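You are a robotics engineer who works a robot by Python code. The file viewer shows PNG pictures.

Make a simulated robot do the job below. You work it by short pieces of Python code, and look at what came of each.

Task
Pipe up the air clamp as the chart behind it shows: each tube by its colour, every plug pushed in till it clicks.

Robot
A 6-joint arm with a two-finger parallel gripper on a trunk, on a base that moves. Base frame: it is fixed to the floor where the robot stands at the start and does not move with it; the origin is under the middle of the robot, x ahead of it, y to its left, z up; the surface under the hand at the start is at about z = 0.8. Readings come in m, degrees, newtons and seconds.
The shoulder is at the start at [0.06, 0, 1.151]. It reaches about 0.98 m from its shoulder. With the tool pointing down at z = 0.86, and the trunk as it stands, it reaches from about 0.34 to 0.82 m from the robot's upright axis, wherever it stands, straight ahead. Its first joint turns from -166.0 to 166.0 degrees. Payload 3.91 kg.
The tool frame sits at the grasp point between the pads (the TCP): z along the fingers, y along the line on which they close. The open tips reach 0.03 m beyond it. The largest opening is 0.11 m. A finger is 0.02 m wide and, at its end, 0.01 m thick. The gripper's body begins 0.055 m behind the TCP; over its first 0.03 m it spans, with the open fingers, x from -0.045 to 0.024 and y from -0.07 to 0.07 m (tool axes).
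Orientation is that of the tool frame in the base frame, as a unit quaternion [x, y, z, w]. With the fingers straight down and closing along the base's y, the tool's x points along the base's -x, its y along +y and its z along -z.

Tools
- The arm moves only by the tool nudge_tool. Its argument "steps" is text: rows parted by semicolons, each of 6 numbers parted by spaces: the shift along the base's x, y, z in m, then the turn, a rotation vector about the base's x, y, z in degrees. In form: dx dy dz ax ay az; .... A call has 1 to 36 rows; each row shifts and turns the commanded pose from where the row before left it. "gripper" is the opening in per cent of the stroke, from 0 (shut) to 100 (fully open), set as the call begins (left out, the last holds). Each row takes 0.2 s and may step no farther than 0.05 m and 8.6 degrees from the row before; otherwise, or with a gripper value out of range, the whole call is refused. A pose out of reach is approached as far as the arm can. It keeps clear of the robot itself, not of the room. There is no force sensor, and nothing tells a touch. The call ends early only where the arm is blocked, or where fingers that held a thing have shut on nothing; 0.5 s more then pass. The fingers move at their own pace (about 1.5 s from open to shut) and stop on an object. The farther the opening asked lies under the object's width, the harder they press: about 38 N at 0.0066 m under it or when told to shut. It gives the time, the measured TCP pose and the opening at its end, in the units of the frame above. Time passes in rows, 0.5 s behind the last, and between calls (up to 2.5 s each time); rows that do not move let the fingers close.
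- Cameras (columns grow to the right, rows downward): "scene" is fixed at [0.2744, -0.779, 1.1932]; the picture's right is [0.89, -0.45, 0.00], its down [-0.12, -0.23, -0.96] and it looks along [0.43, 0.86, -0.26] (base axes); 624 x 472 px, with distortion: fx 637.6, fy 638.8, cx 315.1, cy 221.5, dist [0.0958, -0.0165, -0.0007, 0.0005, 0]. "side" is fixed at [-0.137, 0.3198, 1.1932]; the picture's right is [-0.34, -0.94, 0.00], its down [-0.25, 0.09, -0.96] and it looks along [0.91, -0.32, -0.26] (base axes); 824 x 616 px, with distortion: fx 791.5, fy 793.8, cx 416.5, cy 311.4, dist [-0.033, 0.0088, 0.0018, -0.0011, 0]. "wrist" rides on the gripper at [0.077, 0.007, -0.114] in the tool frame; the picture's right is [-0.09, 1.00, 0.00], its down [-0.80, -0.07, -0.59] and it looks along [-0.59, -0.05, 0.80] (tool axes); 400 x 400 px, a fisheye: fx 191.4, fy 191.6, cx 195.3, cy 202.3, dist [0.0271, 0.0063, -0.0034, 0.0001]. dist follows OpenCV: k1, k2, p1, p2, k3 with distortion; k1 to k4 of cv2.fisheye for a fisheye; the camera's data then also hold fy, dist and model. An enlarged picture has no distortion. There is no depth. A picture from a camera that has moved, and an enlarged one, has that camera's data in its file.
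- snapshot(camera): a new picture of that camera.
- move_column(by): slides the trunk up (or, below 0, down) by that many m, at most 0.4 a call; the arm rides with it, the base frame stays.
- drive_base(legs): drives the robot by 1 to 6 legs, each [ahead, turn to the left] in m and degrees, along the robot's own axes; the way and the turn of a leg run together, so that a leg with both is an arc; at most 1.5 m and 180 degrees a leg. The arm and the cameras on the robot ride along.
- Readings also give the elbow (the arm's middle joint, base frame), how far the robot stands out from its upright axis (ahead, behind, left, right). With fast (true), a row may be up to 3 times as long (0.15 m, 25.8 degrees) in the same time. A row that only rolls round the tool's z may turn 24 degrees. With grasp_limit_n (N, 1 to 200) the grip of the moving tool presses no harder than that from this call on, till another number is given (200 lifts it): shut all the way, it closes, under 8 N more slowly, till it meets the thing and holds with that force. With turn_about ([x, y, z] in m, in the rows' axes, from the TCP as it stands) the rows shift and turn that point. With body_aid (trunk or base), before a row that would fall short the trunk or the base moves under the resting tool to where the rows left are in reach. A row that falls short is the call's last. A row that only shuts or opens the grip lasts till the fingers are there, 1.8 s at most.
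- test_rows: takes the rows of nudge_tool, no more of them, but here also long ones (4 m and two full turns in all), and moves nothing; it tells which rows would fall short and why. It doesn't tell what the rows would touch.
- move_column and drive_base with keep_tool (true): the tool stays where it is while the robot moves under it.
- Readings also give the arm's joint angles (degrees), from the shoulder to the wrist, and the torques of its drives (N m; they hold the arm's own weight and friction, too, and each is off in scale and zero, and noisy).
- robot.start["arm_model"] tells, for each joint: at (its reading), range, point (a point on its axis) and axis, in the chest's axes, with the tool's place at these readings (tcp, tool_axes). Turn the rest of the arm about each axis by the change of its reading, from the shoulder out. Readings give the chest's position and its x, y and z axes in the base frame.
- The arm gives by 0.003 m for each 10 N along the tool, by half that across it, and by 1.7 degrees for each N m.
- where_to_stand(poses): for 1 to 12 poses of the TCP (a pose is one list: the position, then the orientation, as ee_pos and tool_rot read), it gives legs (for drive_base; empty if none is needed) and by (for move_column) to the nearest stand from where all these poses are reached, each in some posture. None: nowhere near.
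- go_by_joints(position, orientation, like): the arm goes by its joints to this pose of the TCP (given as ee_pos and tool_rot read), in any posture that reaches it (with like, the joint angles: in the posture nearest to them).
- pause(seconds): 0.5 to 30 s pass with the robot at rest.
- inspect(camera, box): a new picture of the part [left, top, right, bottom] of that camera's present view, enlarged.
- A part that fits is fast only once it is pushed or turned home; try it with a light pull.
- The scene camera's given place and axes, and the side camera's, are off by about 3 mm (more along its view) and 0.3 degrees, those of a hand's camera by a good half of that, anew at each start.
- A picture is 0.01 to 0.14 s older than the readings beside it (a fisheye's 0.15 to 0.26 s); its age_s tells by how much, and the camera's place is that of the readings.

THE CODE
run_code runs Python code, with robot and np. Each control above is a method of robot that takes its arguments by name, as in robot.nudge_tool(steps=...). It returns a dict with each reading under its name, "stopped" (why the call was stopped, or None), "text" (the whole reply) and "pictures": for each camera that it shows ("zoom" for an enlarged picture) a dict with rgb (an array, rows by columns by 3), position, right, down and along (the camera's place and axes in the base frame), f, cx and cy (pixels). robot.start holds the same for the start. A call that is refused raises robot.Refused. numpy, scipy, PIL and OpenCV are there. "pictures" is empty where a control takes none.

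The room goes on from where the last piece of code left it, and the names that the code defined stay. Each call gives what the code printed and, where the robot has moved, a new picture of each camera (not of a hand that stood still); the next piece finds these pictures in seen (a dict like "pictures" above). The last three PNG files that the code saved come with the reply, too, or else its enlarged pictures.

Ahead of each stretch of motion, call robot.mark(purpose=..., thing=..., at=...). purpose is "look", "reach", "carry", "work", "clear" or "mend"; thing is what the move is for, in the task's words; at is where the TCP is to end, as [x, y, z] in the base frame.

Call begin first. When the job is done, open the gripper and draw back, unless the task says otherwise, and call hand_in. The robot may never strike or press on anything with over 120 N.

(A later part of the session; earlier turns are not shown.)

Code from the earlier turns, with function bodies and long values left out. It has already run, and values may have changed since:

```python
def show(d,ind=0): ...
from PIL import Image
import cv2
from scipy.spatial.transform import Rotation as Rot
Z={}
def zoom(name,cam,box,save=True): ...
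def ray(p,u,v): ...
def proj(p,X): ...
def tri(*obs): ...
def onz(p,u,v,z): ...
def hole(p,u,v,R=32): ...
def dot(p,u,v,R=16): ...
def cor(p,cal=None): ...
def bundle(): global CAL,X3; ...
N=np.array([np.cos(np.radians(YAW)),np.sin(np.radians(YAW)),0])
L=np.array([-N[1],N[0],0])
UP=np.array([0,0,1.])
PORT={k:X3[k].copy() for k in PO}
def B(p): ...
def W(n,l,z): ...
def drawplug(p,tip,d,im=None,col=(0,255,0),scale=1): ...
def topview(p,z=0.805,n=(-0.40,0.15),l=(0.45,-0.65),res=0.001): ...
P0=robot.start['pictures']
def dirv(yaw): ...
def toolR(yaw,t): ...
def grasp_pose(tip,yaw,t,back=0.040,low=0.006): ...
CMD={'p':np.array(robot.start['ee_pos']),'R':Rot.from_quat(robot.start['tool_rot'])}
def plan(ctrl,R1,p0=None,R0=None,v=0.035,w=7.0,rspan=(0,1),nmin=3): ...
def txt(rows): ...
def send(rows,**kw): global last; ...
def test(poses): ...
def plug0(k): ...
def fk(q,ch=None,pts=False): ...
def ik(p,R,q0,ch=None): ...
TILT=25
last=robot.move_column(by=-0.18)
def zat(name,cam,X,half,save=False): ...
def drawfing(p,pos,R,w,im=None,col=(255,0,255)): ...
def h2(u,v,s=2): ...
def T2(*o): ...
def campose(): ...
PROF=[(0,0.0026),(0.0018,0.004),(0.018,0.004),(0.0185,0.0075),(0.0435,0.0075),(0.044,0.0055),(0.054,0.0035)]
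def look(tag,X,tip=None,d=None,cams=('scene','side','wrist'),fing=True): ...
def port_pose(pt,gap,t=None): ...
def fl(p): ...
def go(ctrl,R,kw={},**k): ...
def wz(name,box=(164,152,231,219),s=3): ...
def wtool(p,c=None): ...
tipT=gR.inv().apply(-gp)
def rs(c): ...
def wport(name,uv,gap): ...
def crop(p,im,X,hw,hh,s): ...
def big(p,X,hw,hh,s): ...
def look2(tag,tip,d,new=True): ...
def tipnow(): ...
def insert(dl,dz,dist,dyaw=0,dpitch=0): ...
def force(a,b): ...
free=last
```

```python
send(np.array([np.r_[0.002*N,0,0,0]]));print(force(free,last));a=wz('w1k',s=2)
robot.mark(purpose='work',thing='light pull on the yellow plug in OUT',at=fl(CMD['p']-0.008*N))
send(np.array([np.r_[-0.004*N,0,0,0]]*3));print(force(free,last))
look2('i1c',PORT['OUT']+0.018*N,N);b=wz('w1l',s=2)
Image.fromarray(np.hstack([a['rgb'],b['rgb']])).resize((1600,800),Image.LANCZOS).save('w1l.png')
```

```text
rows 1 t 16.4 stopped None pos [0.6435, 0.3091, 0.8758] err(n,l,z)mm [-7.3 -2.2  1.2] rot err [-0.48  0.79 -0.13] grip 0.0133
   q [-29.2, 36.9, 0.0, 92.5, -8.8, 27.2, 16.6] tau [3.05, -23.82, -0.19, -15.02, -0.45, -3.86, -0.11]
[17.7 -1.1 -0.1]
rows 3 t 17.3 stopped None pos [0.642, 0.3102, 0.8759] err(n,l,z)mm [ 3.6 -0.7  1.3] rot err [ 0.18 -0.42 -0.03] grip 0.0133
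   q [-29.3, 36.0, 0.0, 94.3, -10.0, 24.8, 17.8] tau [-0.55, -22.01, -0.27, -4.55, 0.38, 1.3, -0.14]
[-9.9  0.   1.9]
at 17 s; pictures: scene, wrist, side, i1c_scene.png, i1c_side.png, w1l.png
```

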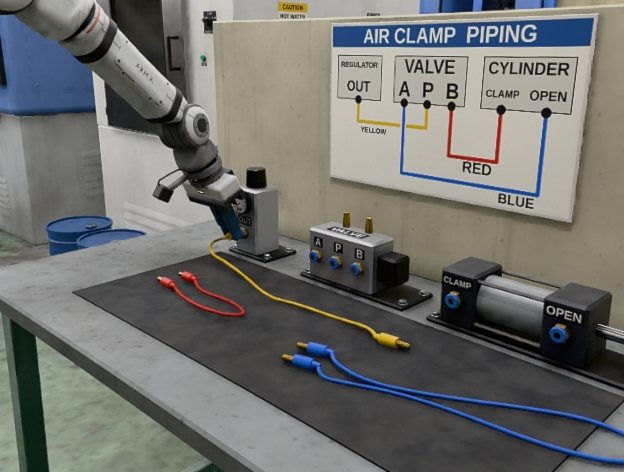

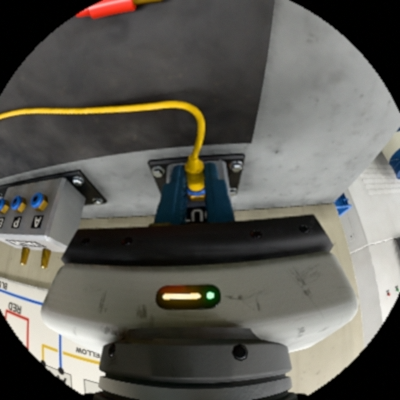

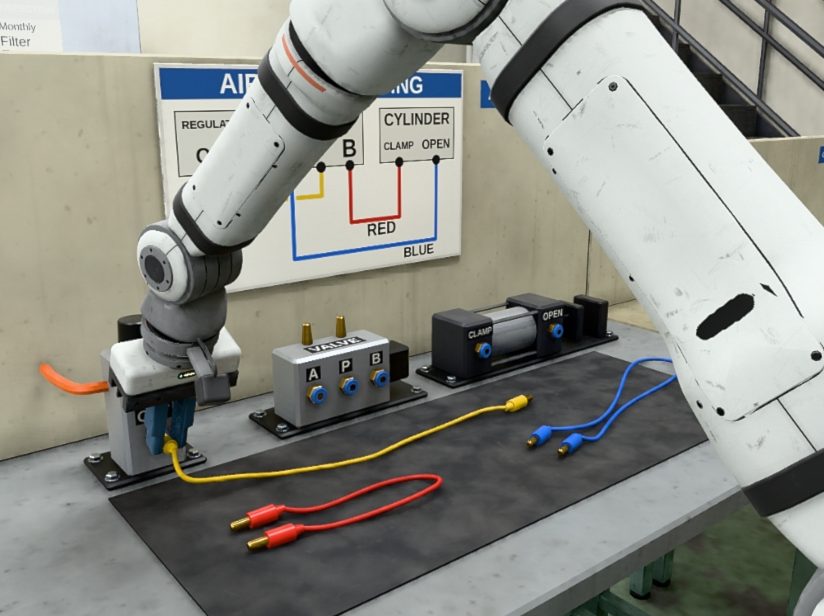

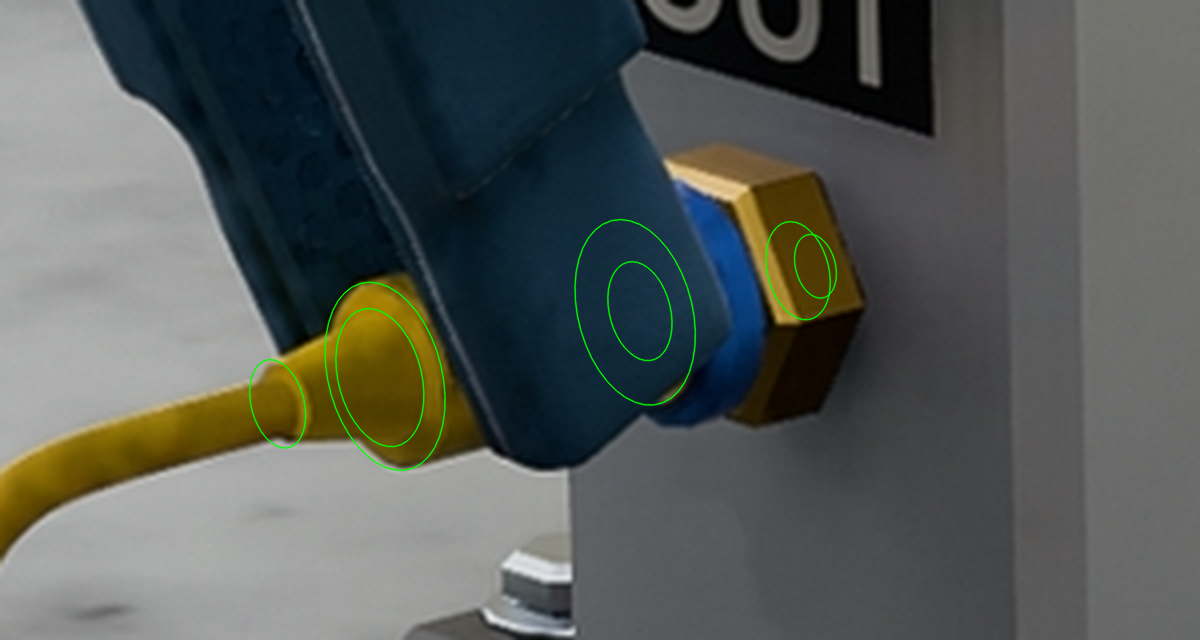

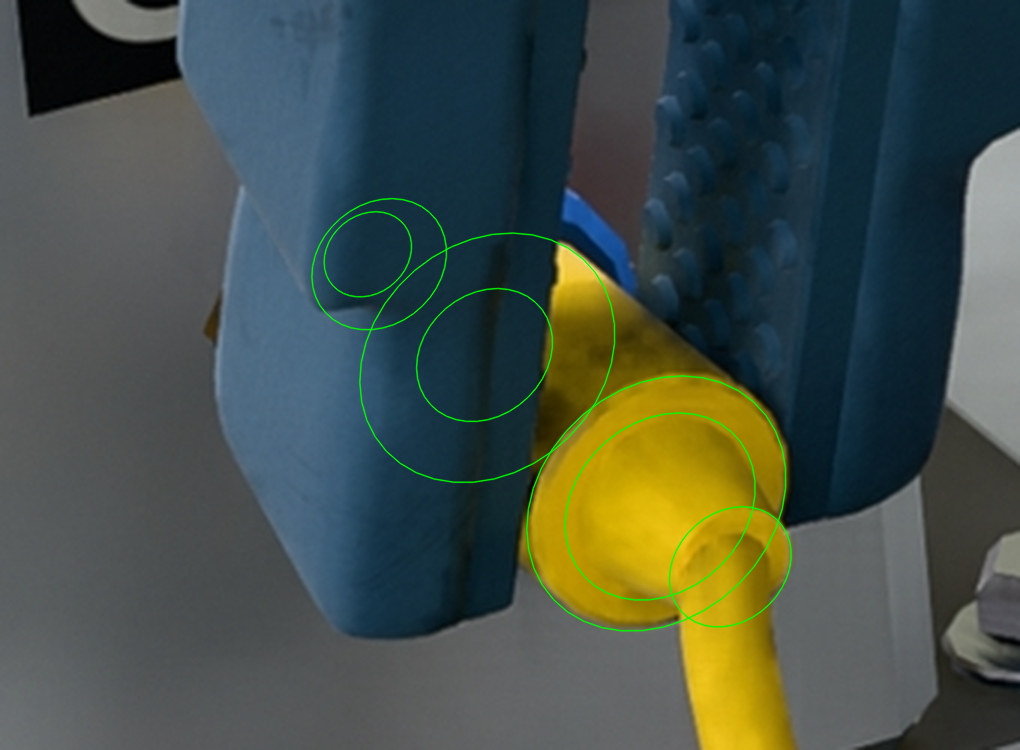

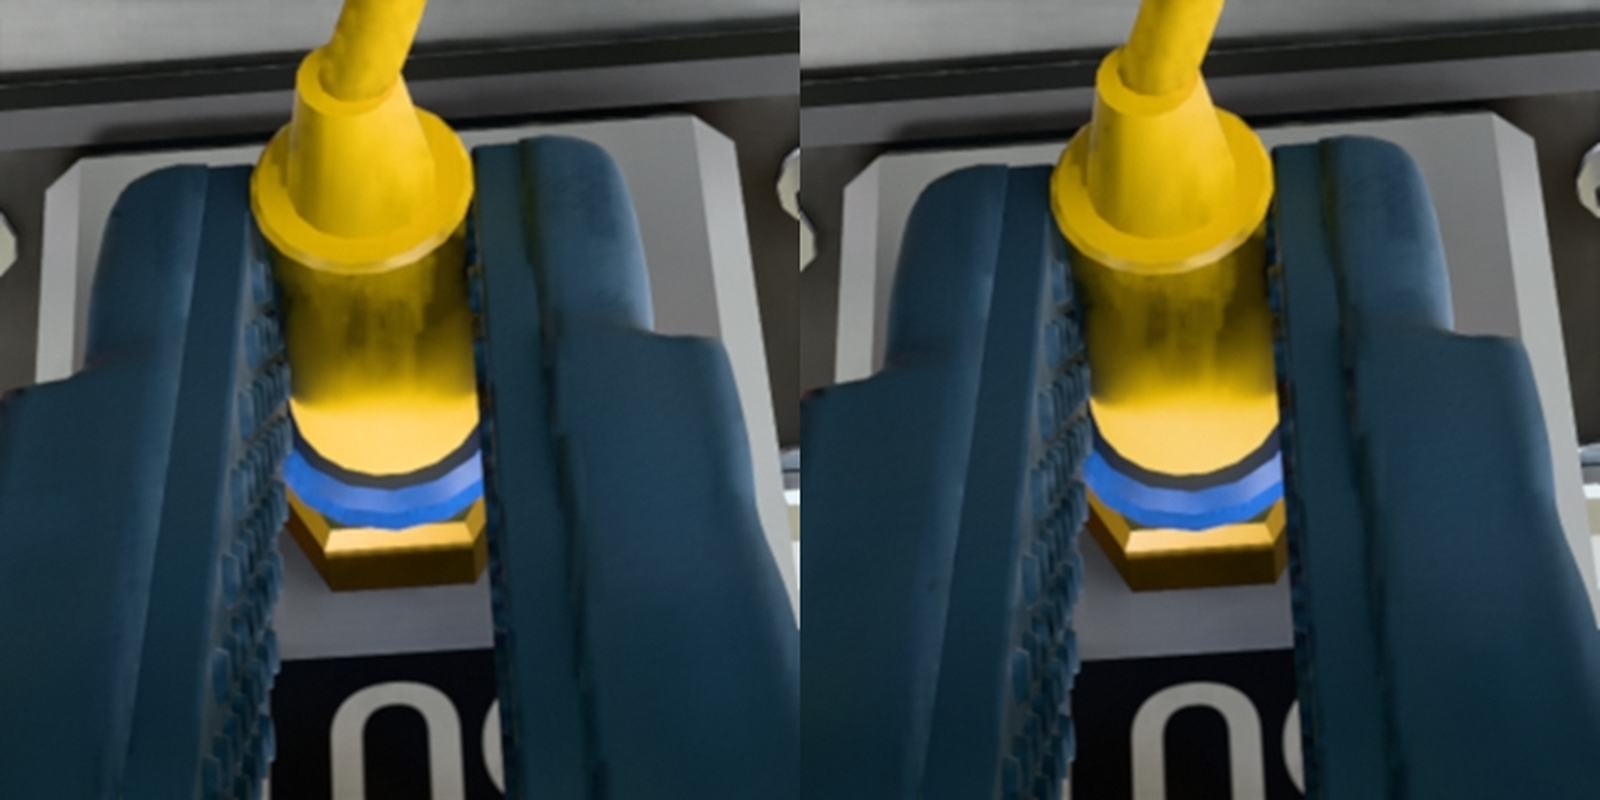

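```python
from scipy.optimize import minimize
from scipy.ndimage import gaussian_filter,map_coordinates
TH=np.linspace(0,2*np.pi,32,endpoint=False)
def silh(q,tip,d,shape):
    a=np.cross(d,UP);a/=np.linalg.norm(a);b=np.cross(d,a);ring=np.outer(np.cos(TH),a)+np.outer(np.sin(TH),b)
    m=np.zeros(shape,np.uint8)
    for grp in(PROF[0:3],PROF[3:5],PROF[5:7]):
        X=np.vstack([tip-d*s+r_*ring for s,r_ in grp])
        cv2.fillConvexPoly(m,cv2.convexHull(np.round(proj(q,X)*16).astype(np.int32)),255,cv2.LINE_AA,4)
    return m/255.
ZP=0.8101
def fitplug(tag,tip0,yaw0,cams=('scene','side'),free_z=False):
    Xc=tip0-0.027*dirv(yaw0);V=[]
    for c in cams:
        p=zat(tag+'_'+c,c,Xc,{'scene':52,'side':68}[c]);im=p['rgb'].astype(float)
        fg=np.clip(((im.max(2)-im.min(2))/(im.max(2)+15)-0.2)/0.3,0,1)*2-1
        V.append((p,cor(p),fg))
    def un(x): return np.array([tip0[0]+x[0]/1000,tip0[1]+x[1]/1000,ZP+(x[3]/1000 if free_z else 0)])-0.027*dirv(yaw0)+0.027*dirv(yaw0+x[2]),yaw0+x[2]
    x=np.zeros(4 if free_z else 3)
    for sg,st in((12,5),(4,2),(1,0.7)):
        F=[gaussian_filter(fg,sg) for _,_,fg in V]
        def cost(x):
            t,y=un(x);return -sum((silh(q,t,dirv(y),f.shape)*f).sum()/silh(q,t,dirv(y),f.shape).sum() for (p,q,_),f in zip(V,F))
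        s=minimize(cost,x,method='Nelder-Mead',options=dict(initial_simplex=np.vstack([x,x+st*np.eye(len(x))]),xatol=0.03,fatol=1e-5));x=s.x
    t,y=un(x);print(tag,'tip',t,'bench',B(t),'yaw',round(y,2),'score',round(-s.fun/len(V),3))
    ims=[np.array(crop(p,drawplug(p,t,dirv(y)),t-0.027*dirv(y),200,130,2)[0]) for p,_,_ in V]
    Image.fromarray(np.hstack(ims)).save(tag+'.png');return t,y
wz('w1m',s=2)
ta=tri((cor(P0['scene']),409,346),(cor(P0['side']),532,399))[0];tb=tri((cor(P0['scene']),376,337),(cor(P0['side']),506,408))[0]
def yawof(d): return float(np.degrees(np.arctan2(d[1],d[0])))
tipY2,yawY2=fitplug('y2',ta,yawof(ta-tb),free_z=True)
```

```text
y2 tip [ 0.733  -0.1461  0.8101] bench [-0.0889 -0.2214  0.8101] yaw -63.22 score 0.939
at 17 s; pictures: w1m.png, y2.png
```

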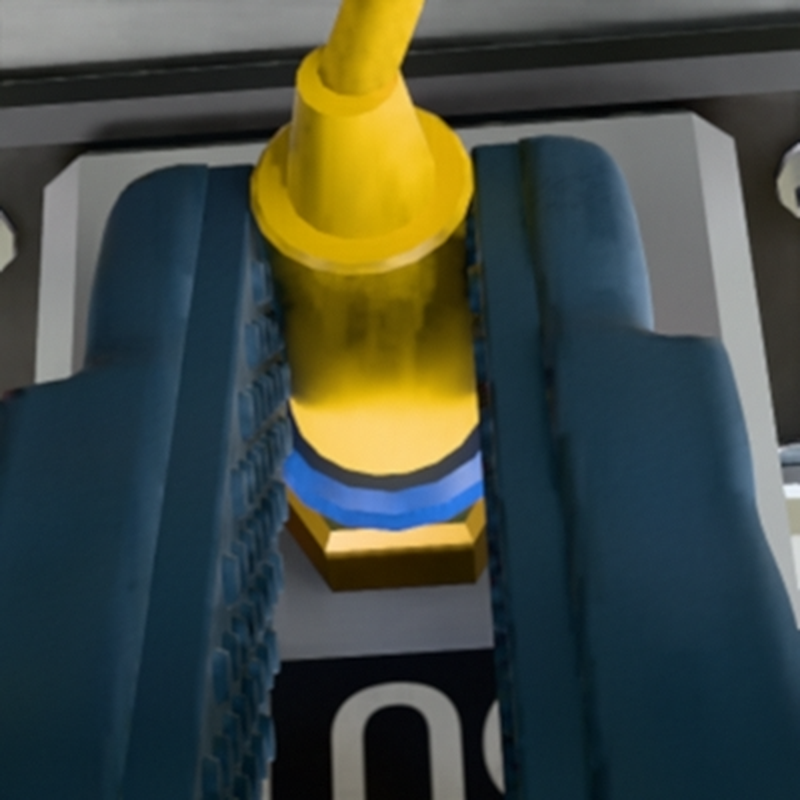

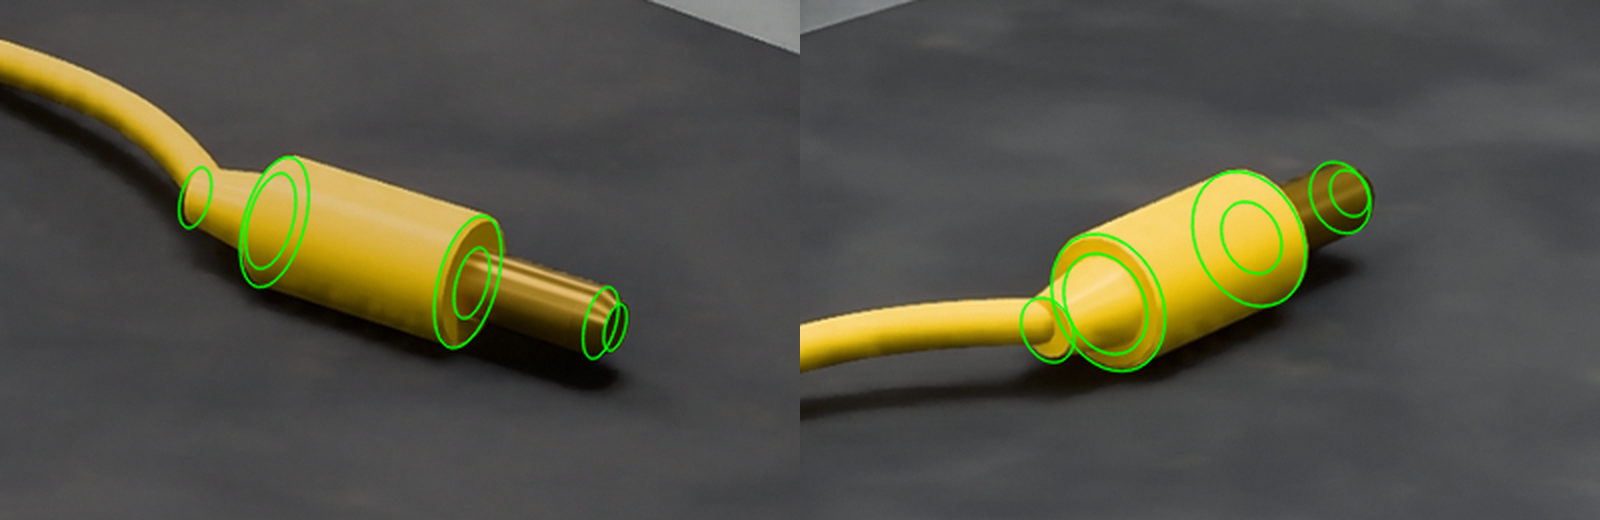

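```python
def release_and_pick(old,new,tip,yaw,t=None,via=None,opening=29):
    g,Rg=grasp_pose(np.r_[tip[:2],0.8103],yaw,TILT if t is None else t)
    up=CMD['p']-0.03*N+0.06*UP
    ctrl=[up]+([] if via is None else via)+[g+0.10*UP,g+0.04*UP,g]
    rows,pos,Rs=plan(ctrl,Rg,rspan=(0.12,0.85))
    t_=robot.test_rows(steps=txt(rows))['text']
    if 'every row' not in t_: raise RuntimeError(t_)
    robot.mark(purpose='clear',thing=old,at=fl(up))
    send(np.zeros((1,6)),gripper=opening)
    robot.mark(purpose='reach',thing=new,at=fl(g))
    r=send(rows)
    if r['stopped'] is None and np.linalg.norm(np.array(r['ee_pos'])-g)<0.0045: send(np.zeros((1,6)),gripper=0)
release_and_pick('yellow plug in OUT','second plug of the yellow tube',tipY2,yawY2,via=[W(-0.11,0.08,0.96)])
look2('g2',tipY2,dirv(yawY2));wz('g2w',s=2);
```

```text
rows 1 t 18.0 stopped None pos [0.6391, 0.3088, 0.8753] err(n,l,z)mm [ 0.4 -1.1  0.7] rot err [-0.06 -0.21 -0.2 ] grip 0.0314
   q [-29.4, 35.9, 0.0, 94.8, -9.9, 24.9, 17.8] tau [0.57, -22.62, -0.23, -8.41, 0.13, -0.37, -0.1]
rows 23 t 23.0 stopped None pos [0.7141, -0.1097, 0.8368] err(n,l,z)mm [-0.1 -2.6  1.1] rot err [0.16 0.25 0.23] grip 0.0314
   q [3.0, 44.4, 0.0, 85.1, -32.7, 42.3, 82.9] tau [0.65, -24.75, -0.45, -8.11, -0.14, -0.04, -0.12]
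rows 1 t 23.8 stopped None pos [0.7143, -0.1096, 0.8365] err(n,l,z)mm [ 0.1 -2.6  0.8] rot err [0.28 0.18 0.16] grip 0.0138
   q [3.0, 44.5, 0.0, 85.1, -32.6, 42.3, 82.9] tau [0.37, -25.29, -0.18, -7.73, -0.22, -0.01, -0.07]
at 24 s; pictures: scene, wrist, side, g2_scene.png, g2_side.png, g2w.png
```

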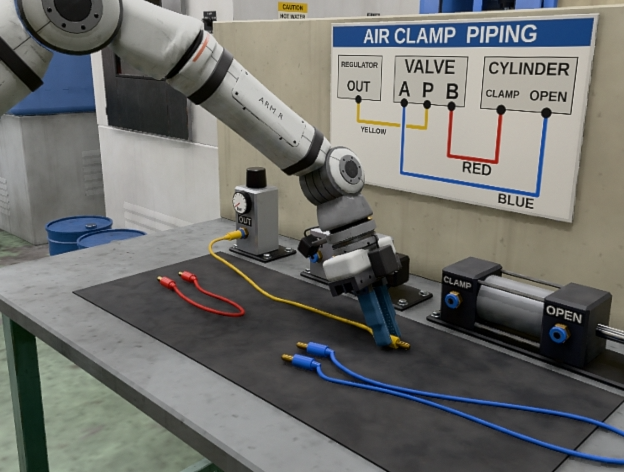

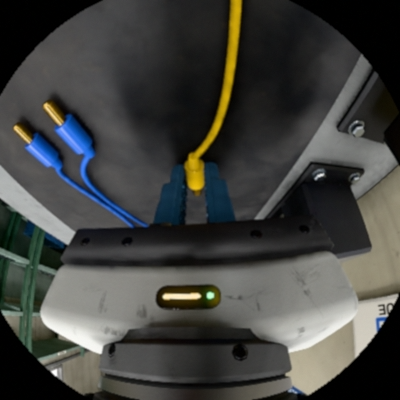

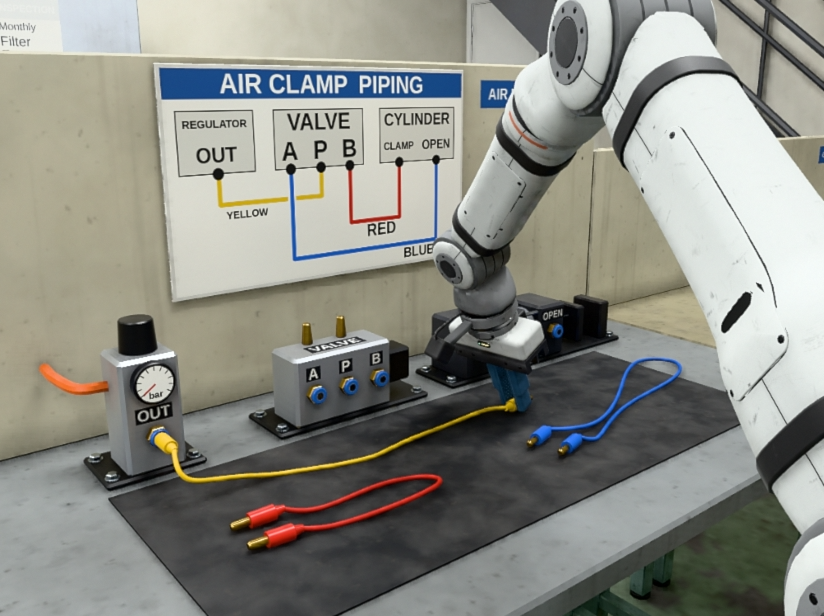

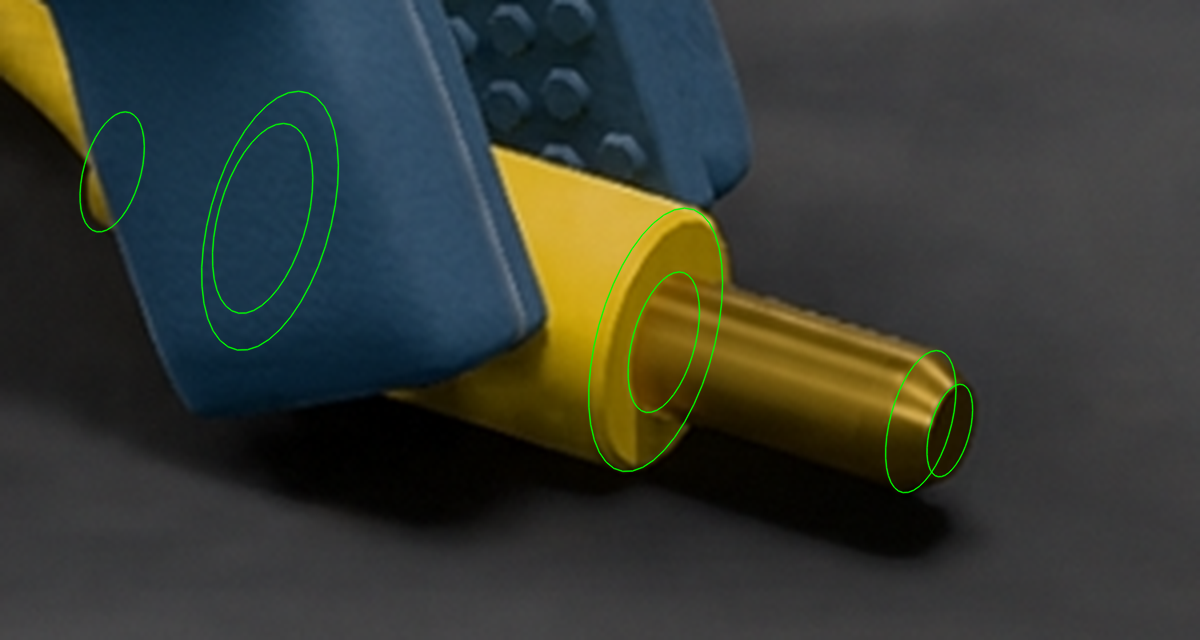

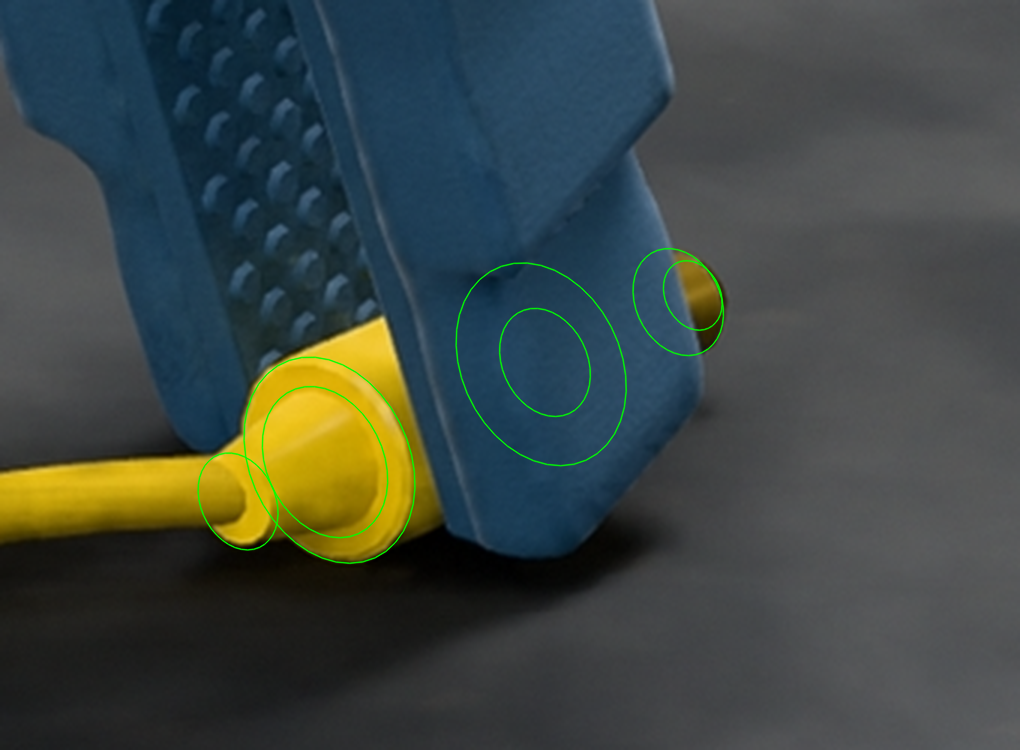

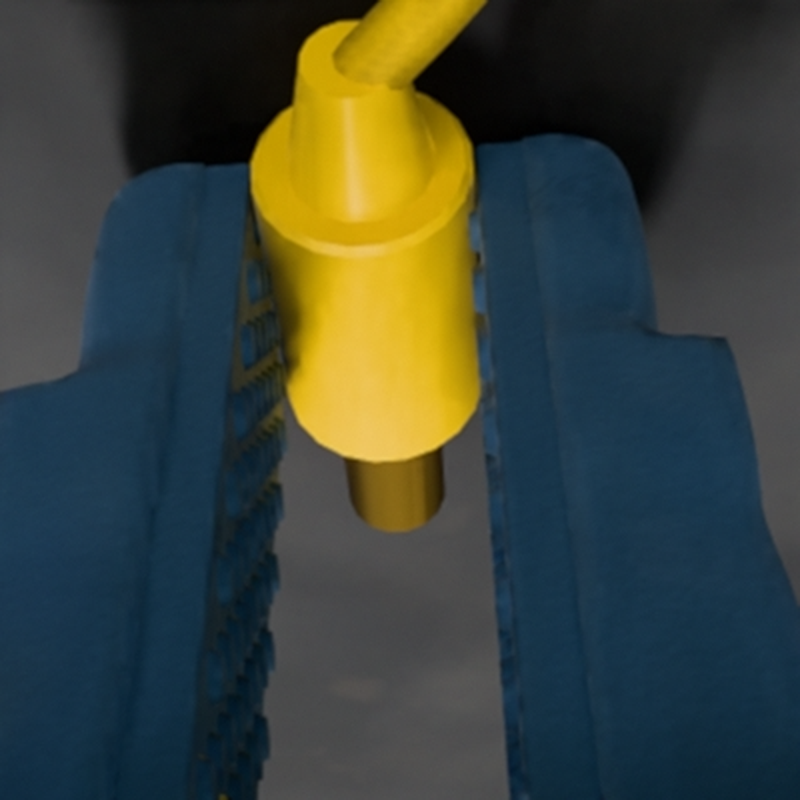

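```python
pi,Ri=port_pose('P',0.010);pi=pi+0.0005*L
robot.mark(purpose='carry',thing='yellow tube plug to valve port P',at=fl(pi))
b0=B(CMD['p']);b1=B(pi)
go([W(b0[0],b0[1]+0.025,0.895),W(-0.10,b1[1],b1[2]+0.012),pi],Ri,rspan=(0.08,0.9))
free=last
```

```text
rows 21 t 28.5 stopped None pos [0.6927, 0.0748, 0.8761] err(n,l,z)mm [-1.2  0.1  0.9] rot err [ 0.18 -0.03 -0.15] grip 0.0138
   q [-4.7, 33.8, 0.0, 98.4, 15.3, 24.2, -26.9] tau [0.36, -22.25, -0.44, -8.04, 0.12, -0.44, -0.02]
at 28 s; pictures: scene, wrist, side
```

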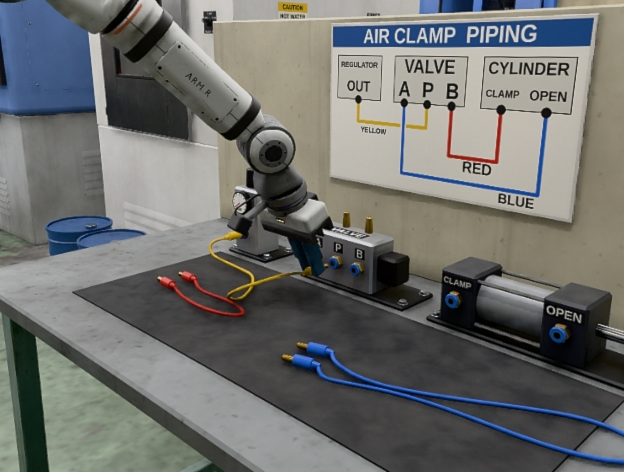

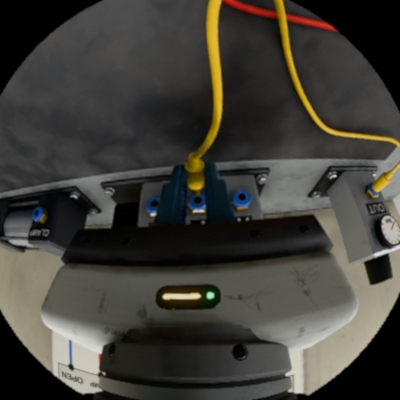

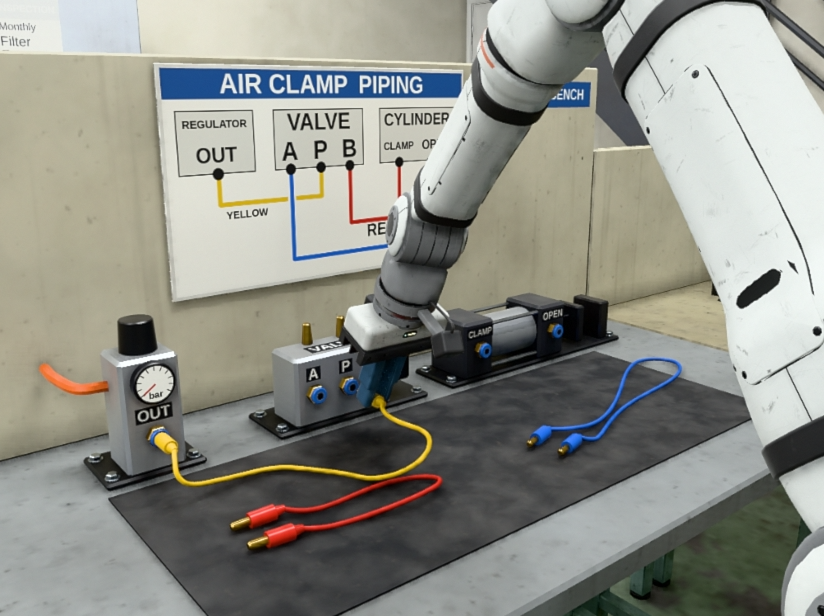

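```python
look2('p2',PORT['P']-0.01*N,N);wz('w2');
```

```text
at 28 s; pictures: p2_scene.png, p2_side.png, w2.png
```

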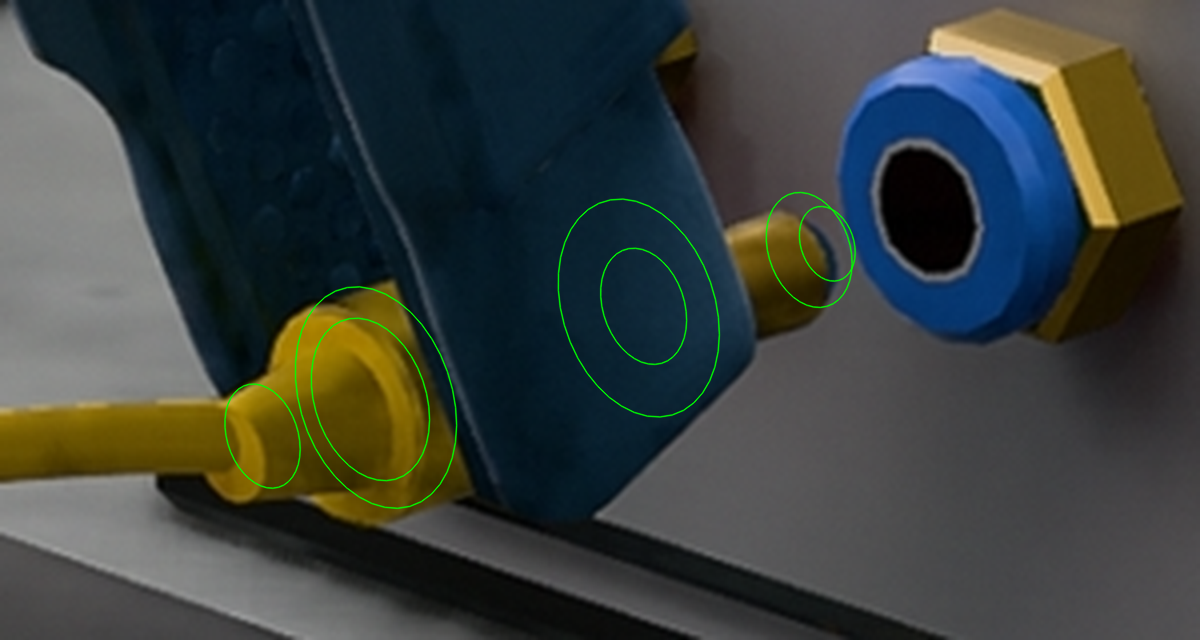

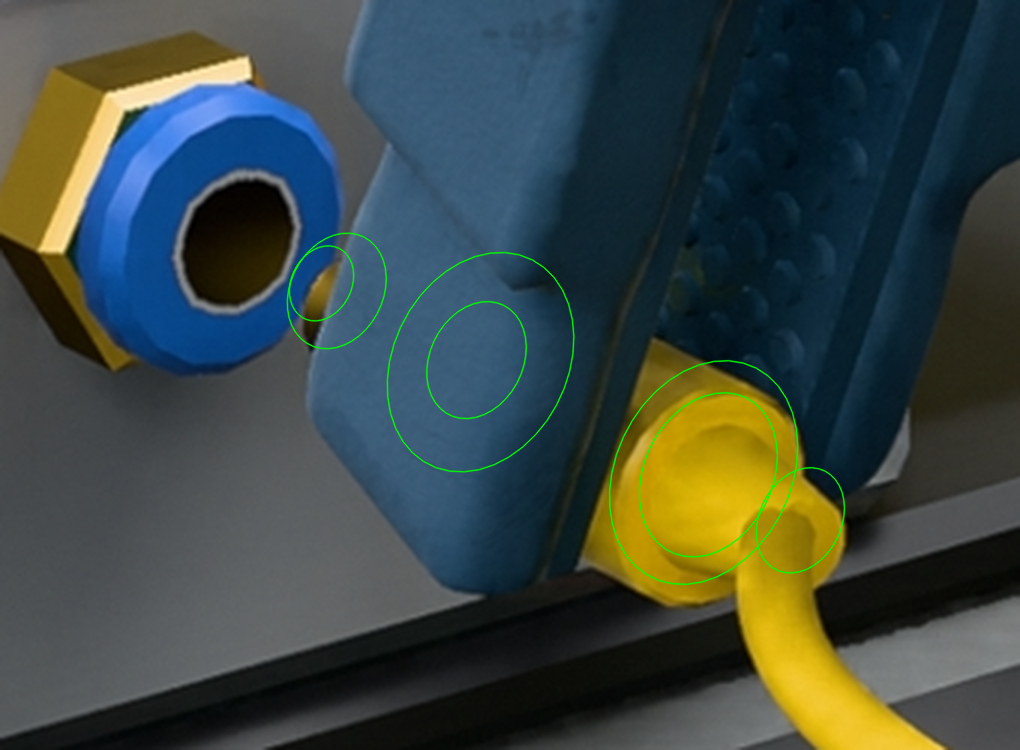

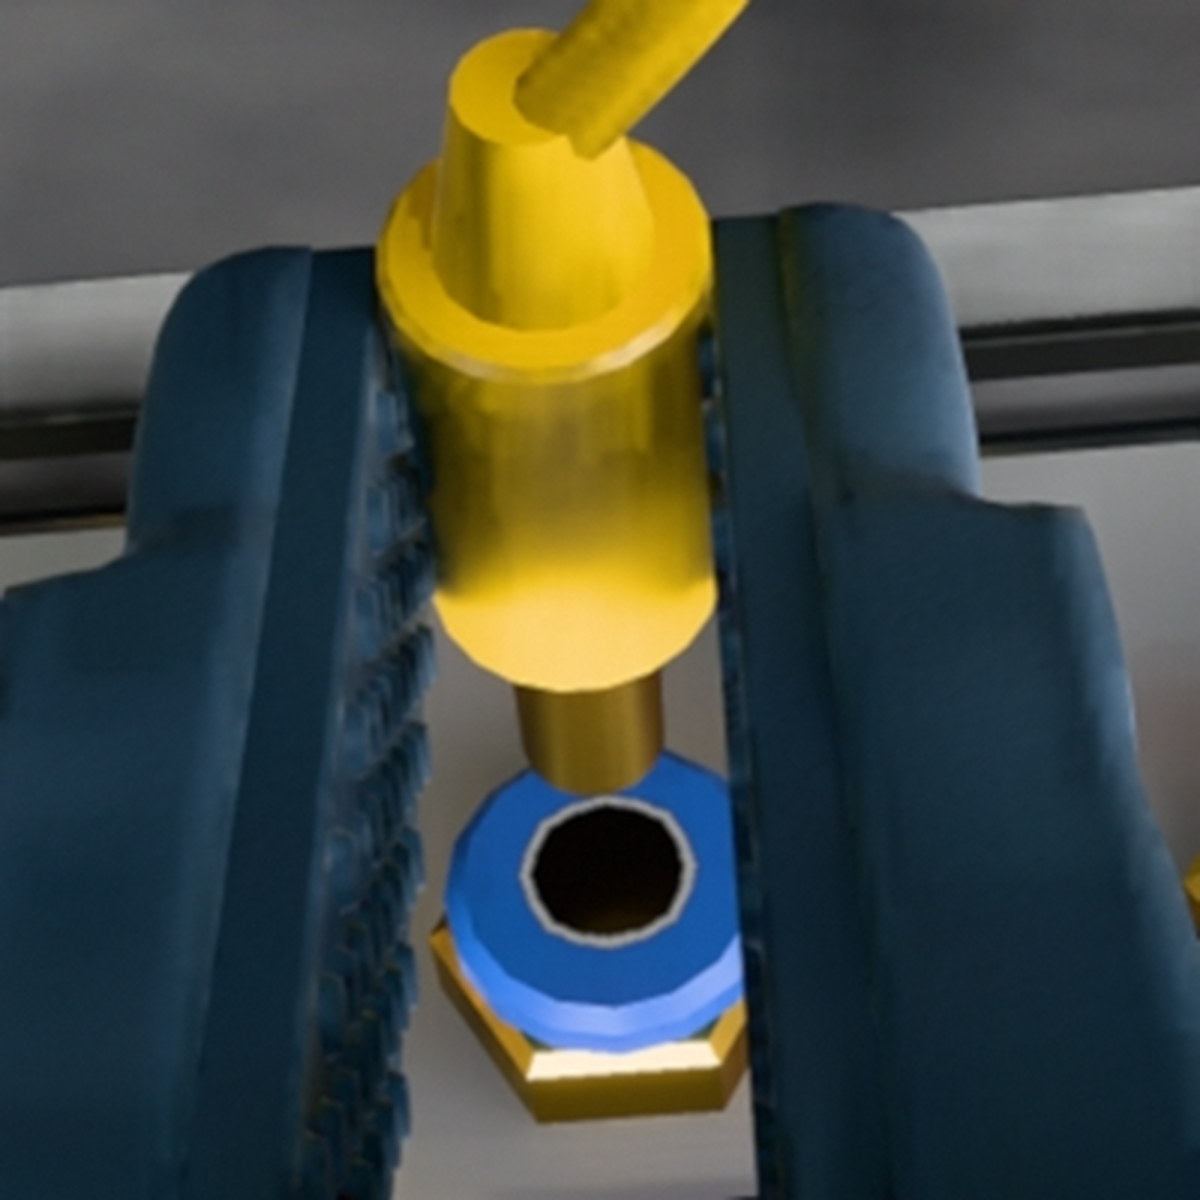

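```python
def off(tag,X,ds,dd):
    a,b=cor(Z[tag+'_sceneB']),cor(Z[tag+'_sideB'])
    Y,e=tri((a,*(proj(a,X)+ds)),(b,*(proj(b,X)+dd)));return np.round((B(Y)-B(X))*1000,2),round(e[0]*1000,2)
print('tip',off('p2',PORT['P']-0.012*N,(-21,22),(10,22)),'rear',off('p2',PORT['P']-0.054*N,(-27,17),(4,21)))
```

```text
tip (array([-1.59,  0.33, -1.12]), 0.14) rear (array([-1.56,  0.84, -0.86]), 0.14)
at 28 s; pictures: none, as the robot has not moved
```

```python
def seat(col,pt,gap,dl,dz,dyaw=0,dpitch=0,over=0.0085):
    robot.mark(purpose='work',thing='push the %s plug into %s till it clicks'%(col,pt),at=fl(CMD['p']+(gap+0.018)*N))
    insert(dl,dz,gap+0.018+over,dyaw,dpitch);F=force(free,last);print('push',F)
    lag=(CMD['p']-np.array(last['ee_pos']))@N
    if last['stopped'] or lag>0.0115: print('NOT HOME?',lag);return
    robot.mark(purpose='work',thing='light pull on the %s plug in %s'%(col,pt),at=fl(CMD['p']-over*N))
    send(np.array([np.r_[-(over+0.0037)/3*N,0,0,0]]*3));print('pull',force(free,last))
seat('yellow','P',0.0116,-0.0002,0.0011,dyaw=0.5)
```

```text
rows 11 t 30.9 stopped None pos [0.7234, 0.0834, 0.8766] err(n,l,z)mm [-7.5 -1.2  0.3] rot err [-0.25  0.95  0.01] grip 0.0138
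   q [-5.4, 37.9, 0.0, 90.6, 12.1, 28.8, -23.6] tau [-2.8, -25.35, -0.31, -16.56, 1.03, -4.62, -0.05]
push [20.4  0.5  0.9]
rows 3 t 31.8 stopped None pos [0.7237, 0.0837, 0.8762] err(n,l,z)mm [ 5.1 -1.  -0.1] rot err [ 0.07 -0.3   0.02] grip 0.0138
   q [-5.3, 37.0, 0.0, 92.3, 13.4, 26.6, -25.0] tau [1.31, -24.75, -0.31, -7.18, 0.12, 0.31, -0.12]
pull [-7.1  0.1  4.7]
at 32 s; pictures: scene, wrist, side
```

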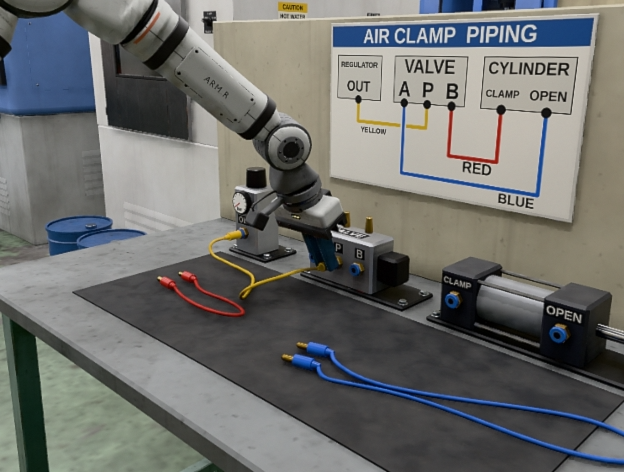

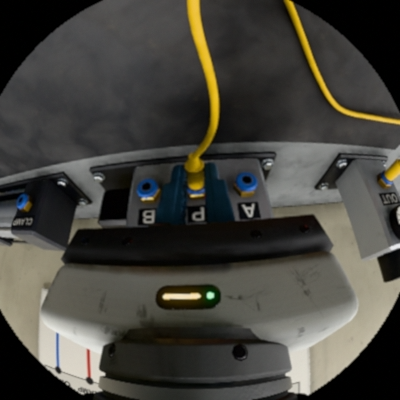

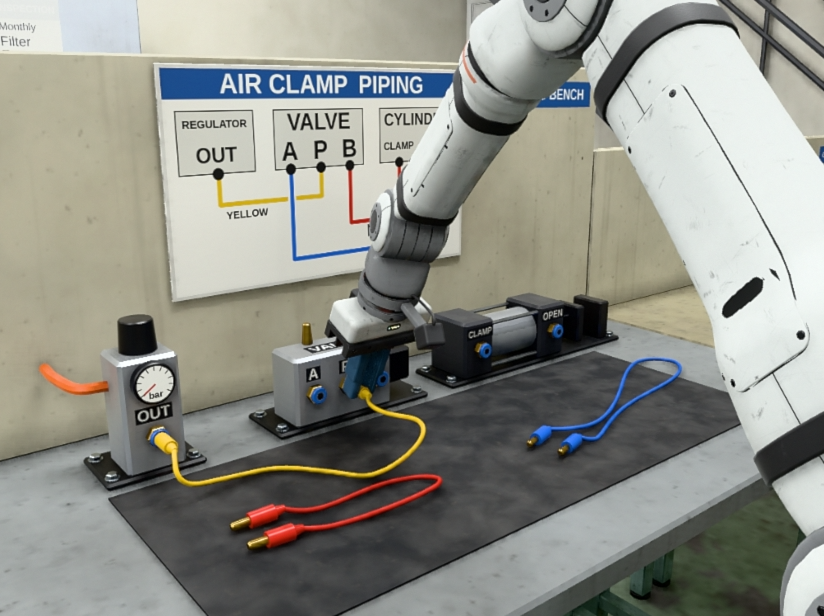

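```python
def chk(tag,pt):
    look2(tag,PORT[pt]+0.018*N,N);w=wz(tag+'w',s=2)
    a=Image.open(tag+'_scene.png');b=Image.open(tag+'_side.png').crop((100,110,1000,750))
    im=np.hstack([np.array(a.crop((100,0,1000,640))),np.array(b),np.array(Image.fromarray(w['rgb']).resize((640,640),Image.LANCZOS))[:,120:520]])
    import os
    for s in('_scene','_side','w'): os.remove(tag+s+'.png')
    Image.fromarray(im).resize((1650,480),Image.LANCZOS).save(tag+'.png')
chk('c2','P')
tipR1,yawR1=fitplug('r1',*plug0('r1'))
zoom('yr','side',[200,400,480,580]);
```

```text
r1 tip [0.5361 0.2651 0.8101] bench [-0.1407  0.2315  0.8101] yaw 105.5 score 0.776
yr (613, 824, 3) 2320.8 636.9 -216.9 None None
at 32 s; pictures: c2.png, r1.png, yr.png
```

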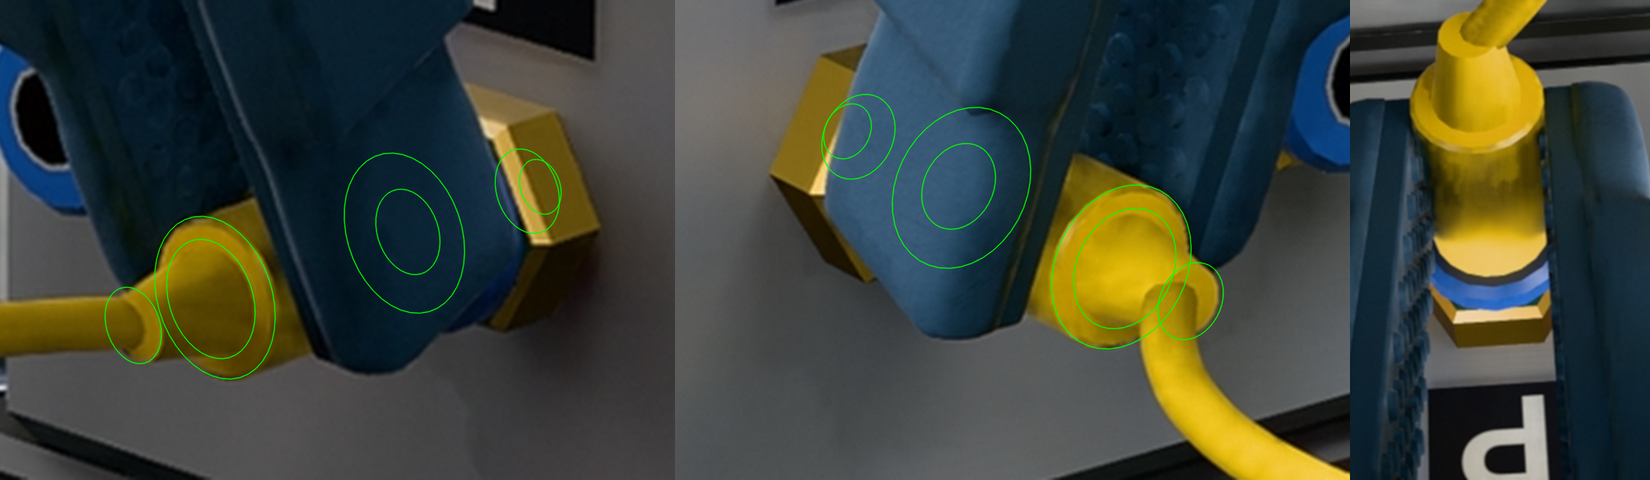

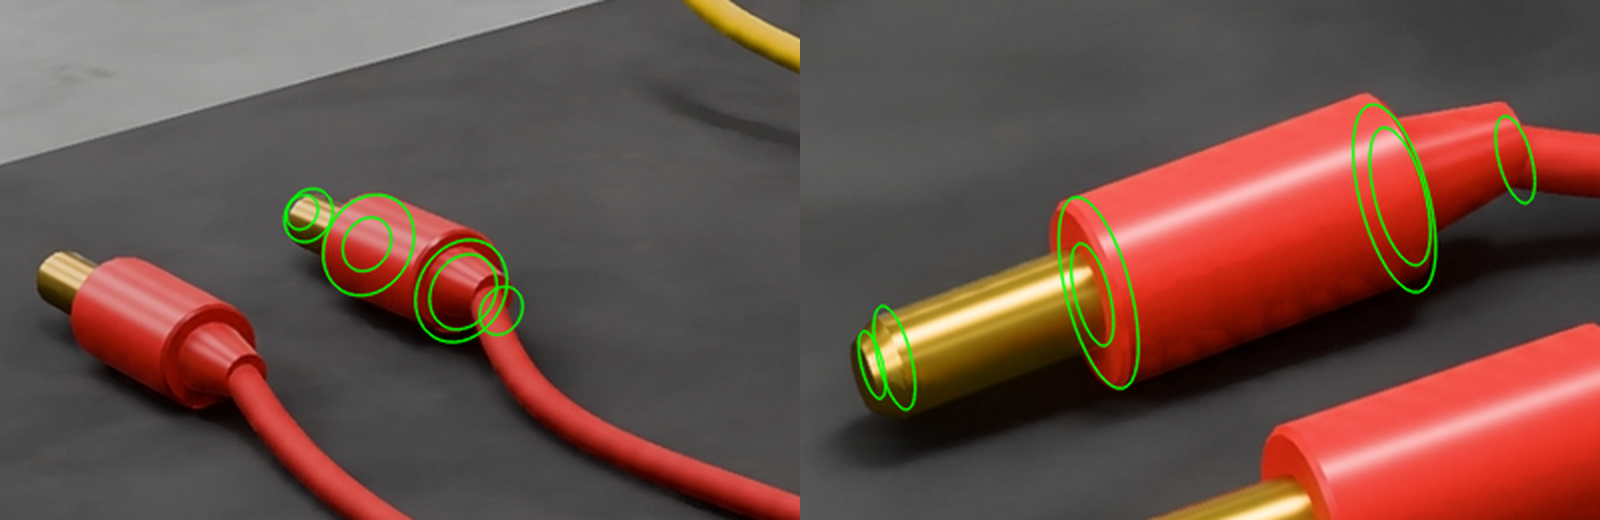

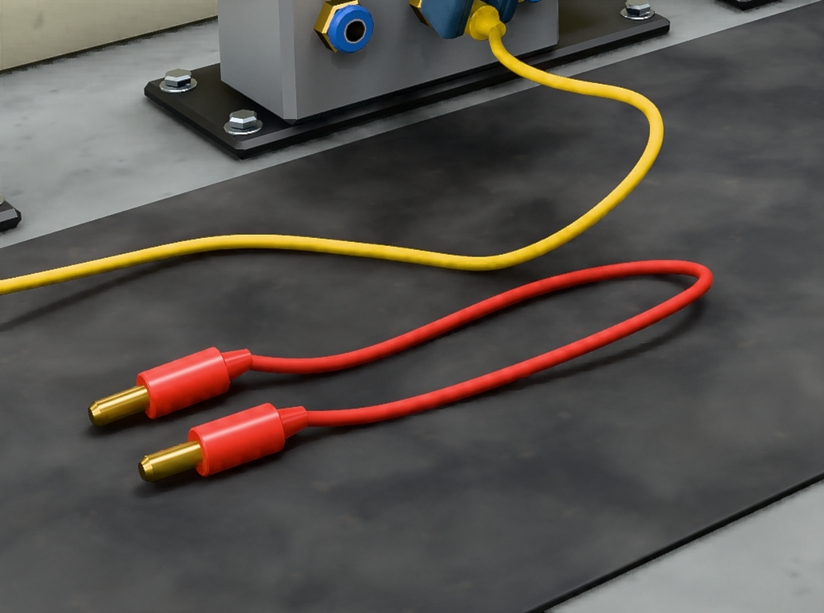

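```python
tipR1,yawR1=plug0('r1')
release_and_pick('yellow plug in P','first plug of the red tube',tipR1,yawR1)
look2('g3',tipR1,dirv(yawR1));wz('g3w',s=2);
```

```text
rows 1 t 32.6 stopped None pos [0.7189, 0.0823, 0.8781] err(n,l,z)mm [ 0.1 -0.8  1.8] rot err [ 0.07 -0.3   0.02] grip 0.0314
   q [-5.3, 36.7, 0.0, 92.8, 13.6, 26.5, -25.2] tau [0.4, -23.12, -0.29, -8.26, 0.2, -0.35, -0.04]
rows 23 t 37.5 stopped None pos [0.5482, 0.2234, 0.8356] err(n,l,z)mm [ 1.5 -0.5 -0.1] rot err [-0.02 -0.15  0.03] grip 0.0314
   q [-15.3, 34.6, 0.0, 105.0, 35.9, 45.9, -115.9] tau [-0.01, -21.62, -0.32, -7.09, 0.46, 0.14, -0.07]
rows 1 t 38.5 stopped None pos [0.5473, 0.2222, 0.8368] err(n,l,z)mm [ 0.2 -1.3  1.1] rot err [-0.02 -0.15  0.03] grip 0.0136
   q [-15.3, 34.5, 0.0, 104.9, 35.8, 46.0, -115.8] tau [0.24, -21.06, -0.39, -6.56, 0.45, 0.23, -0.06]
at 39 s; pictures: scene, wrist, side, g3_scene.png, g3_side.png, g3w.png
```

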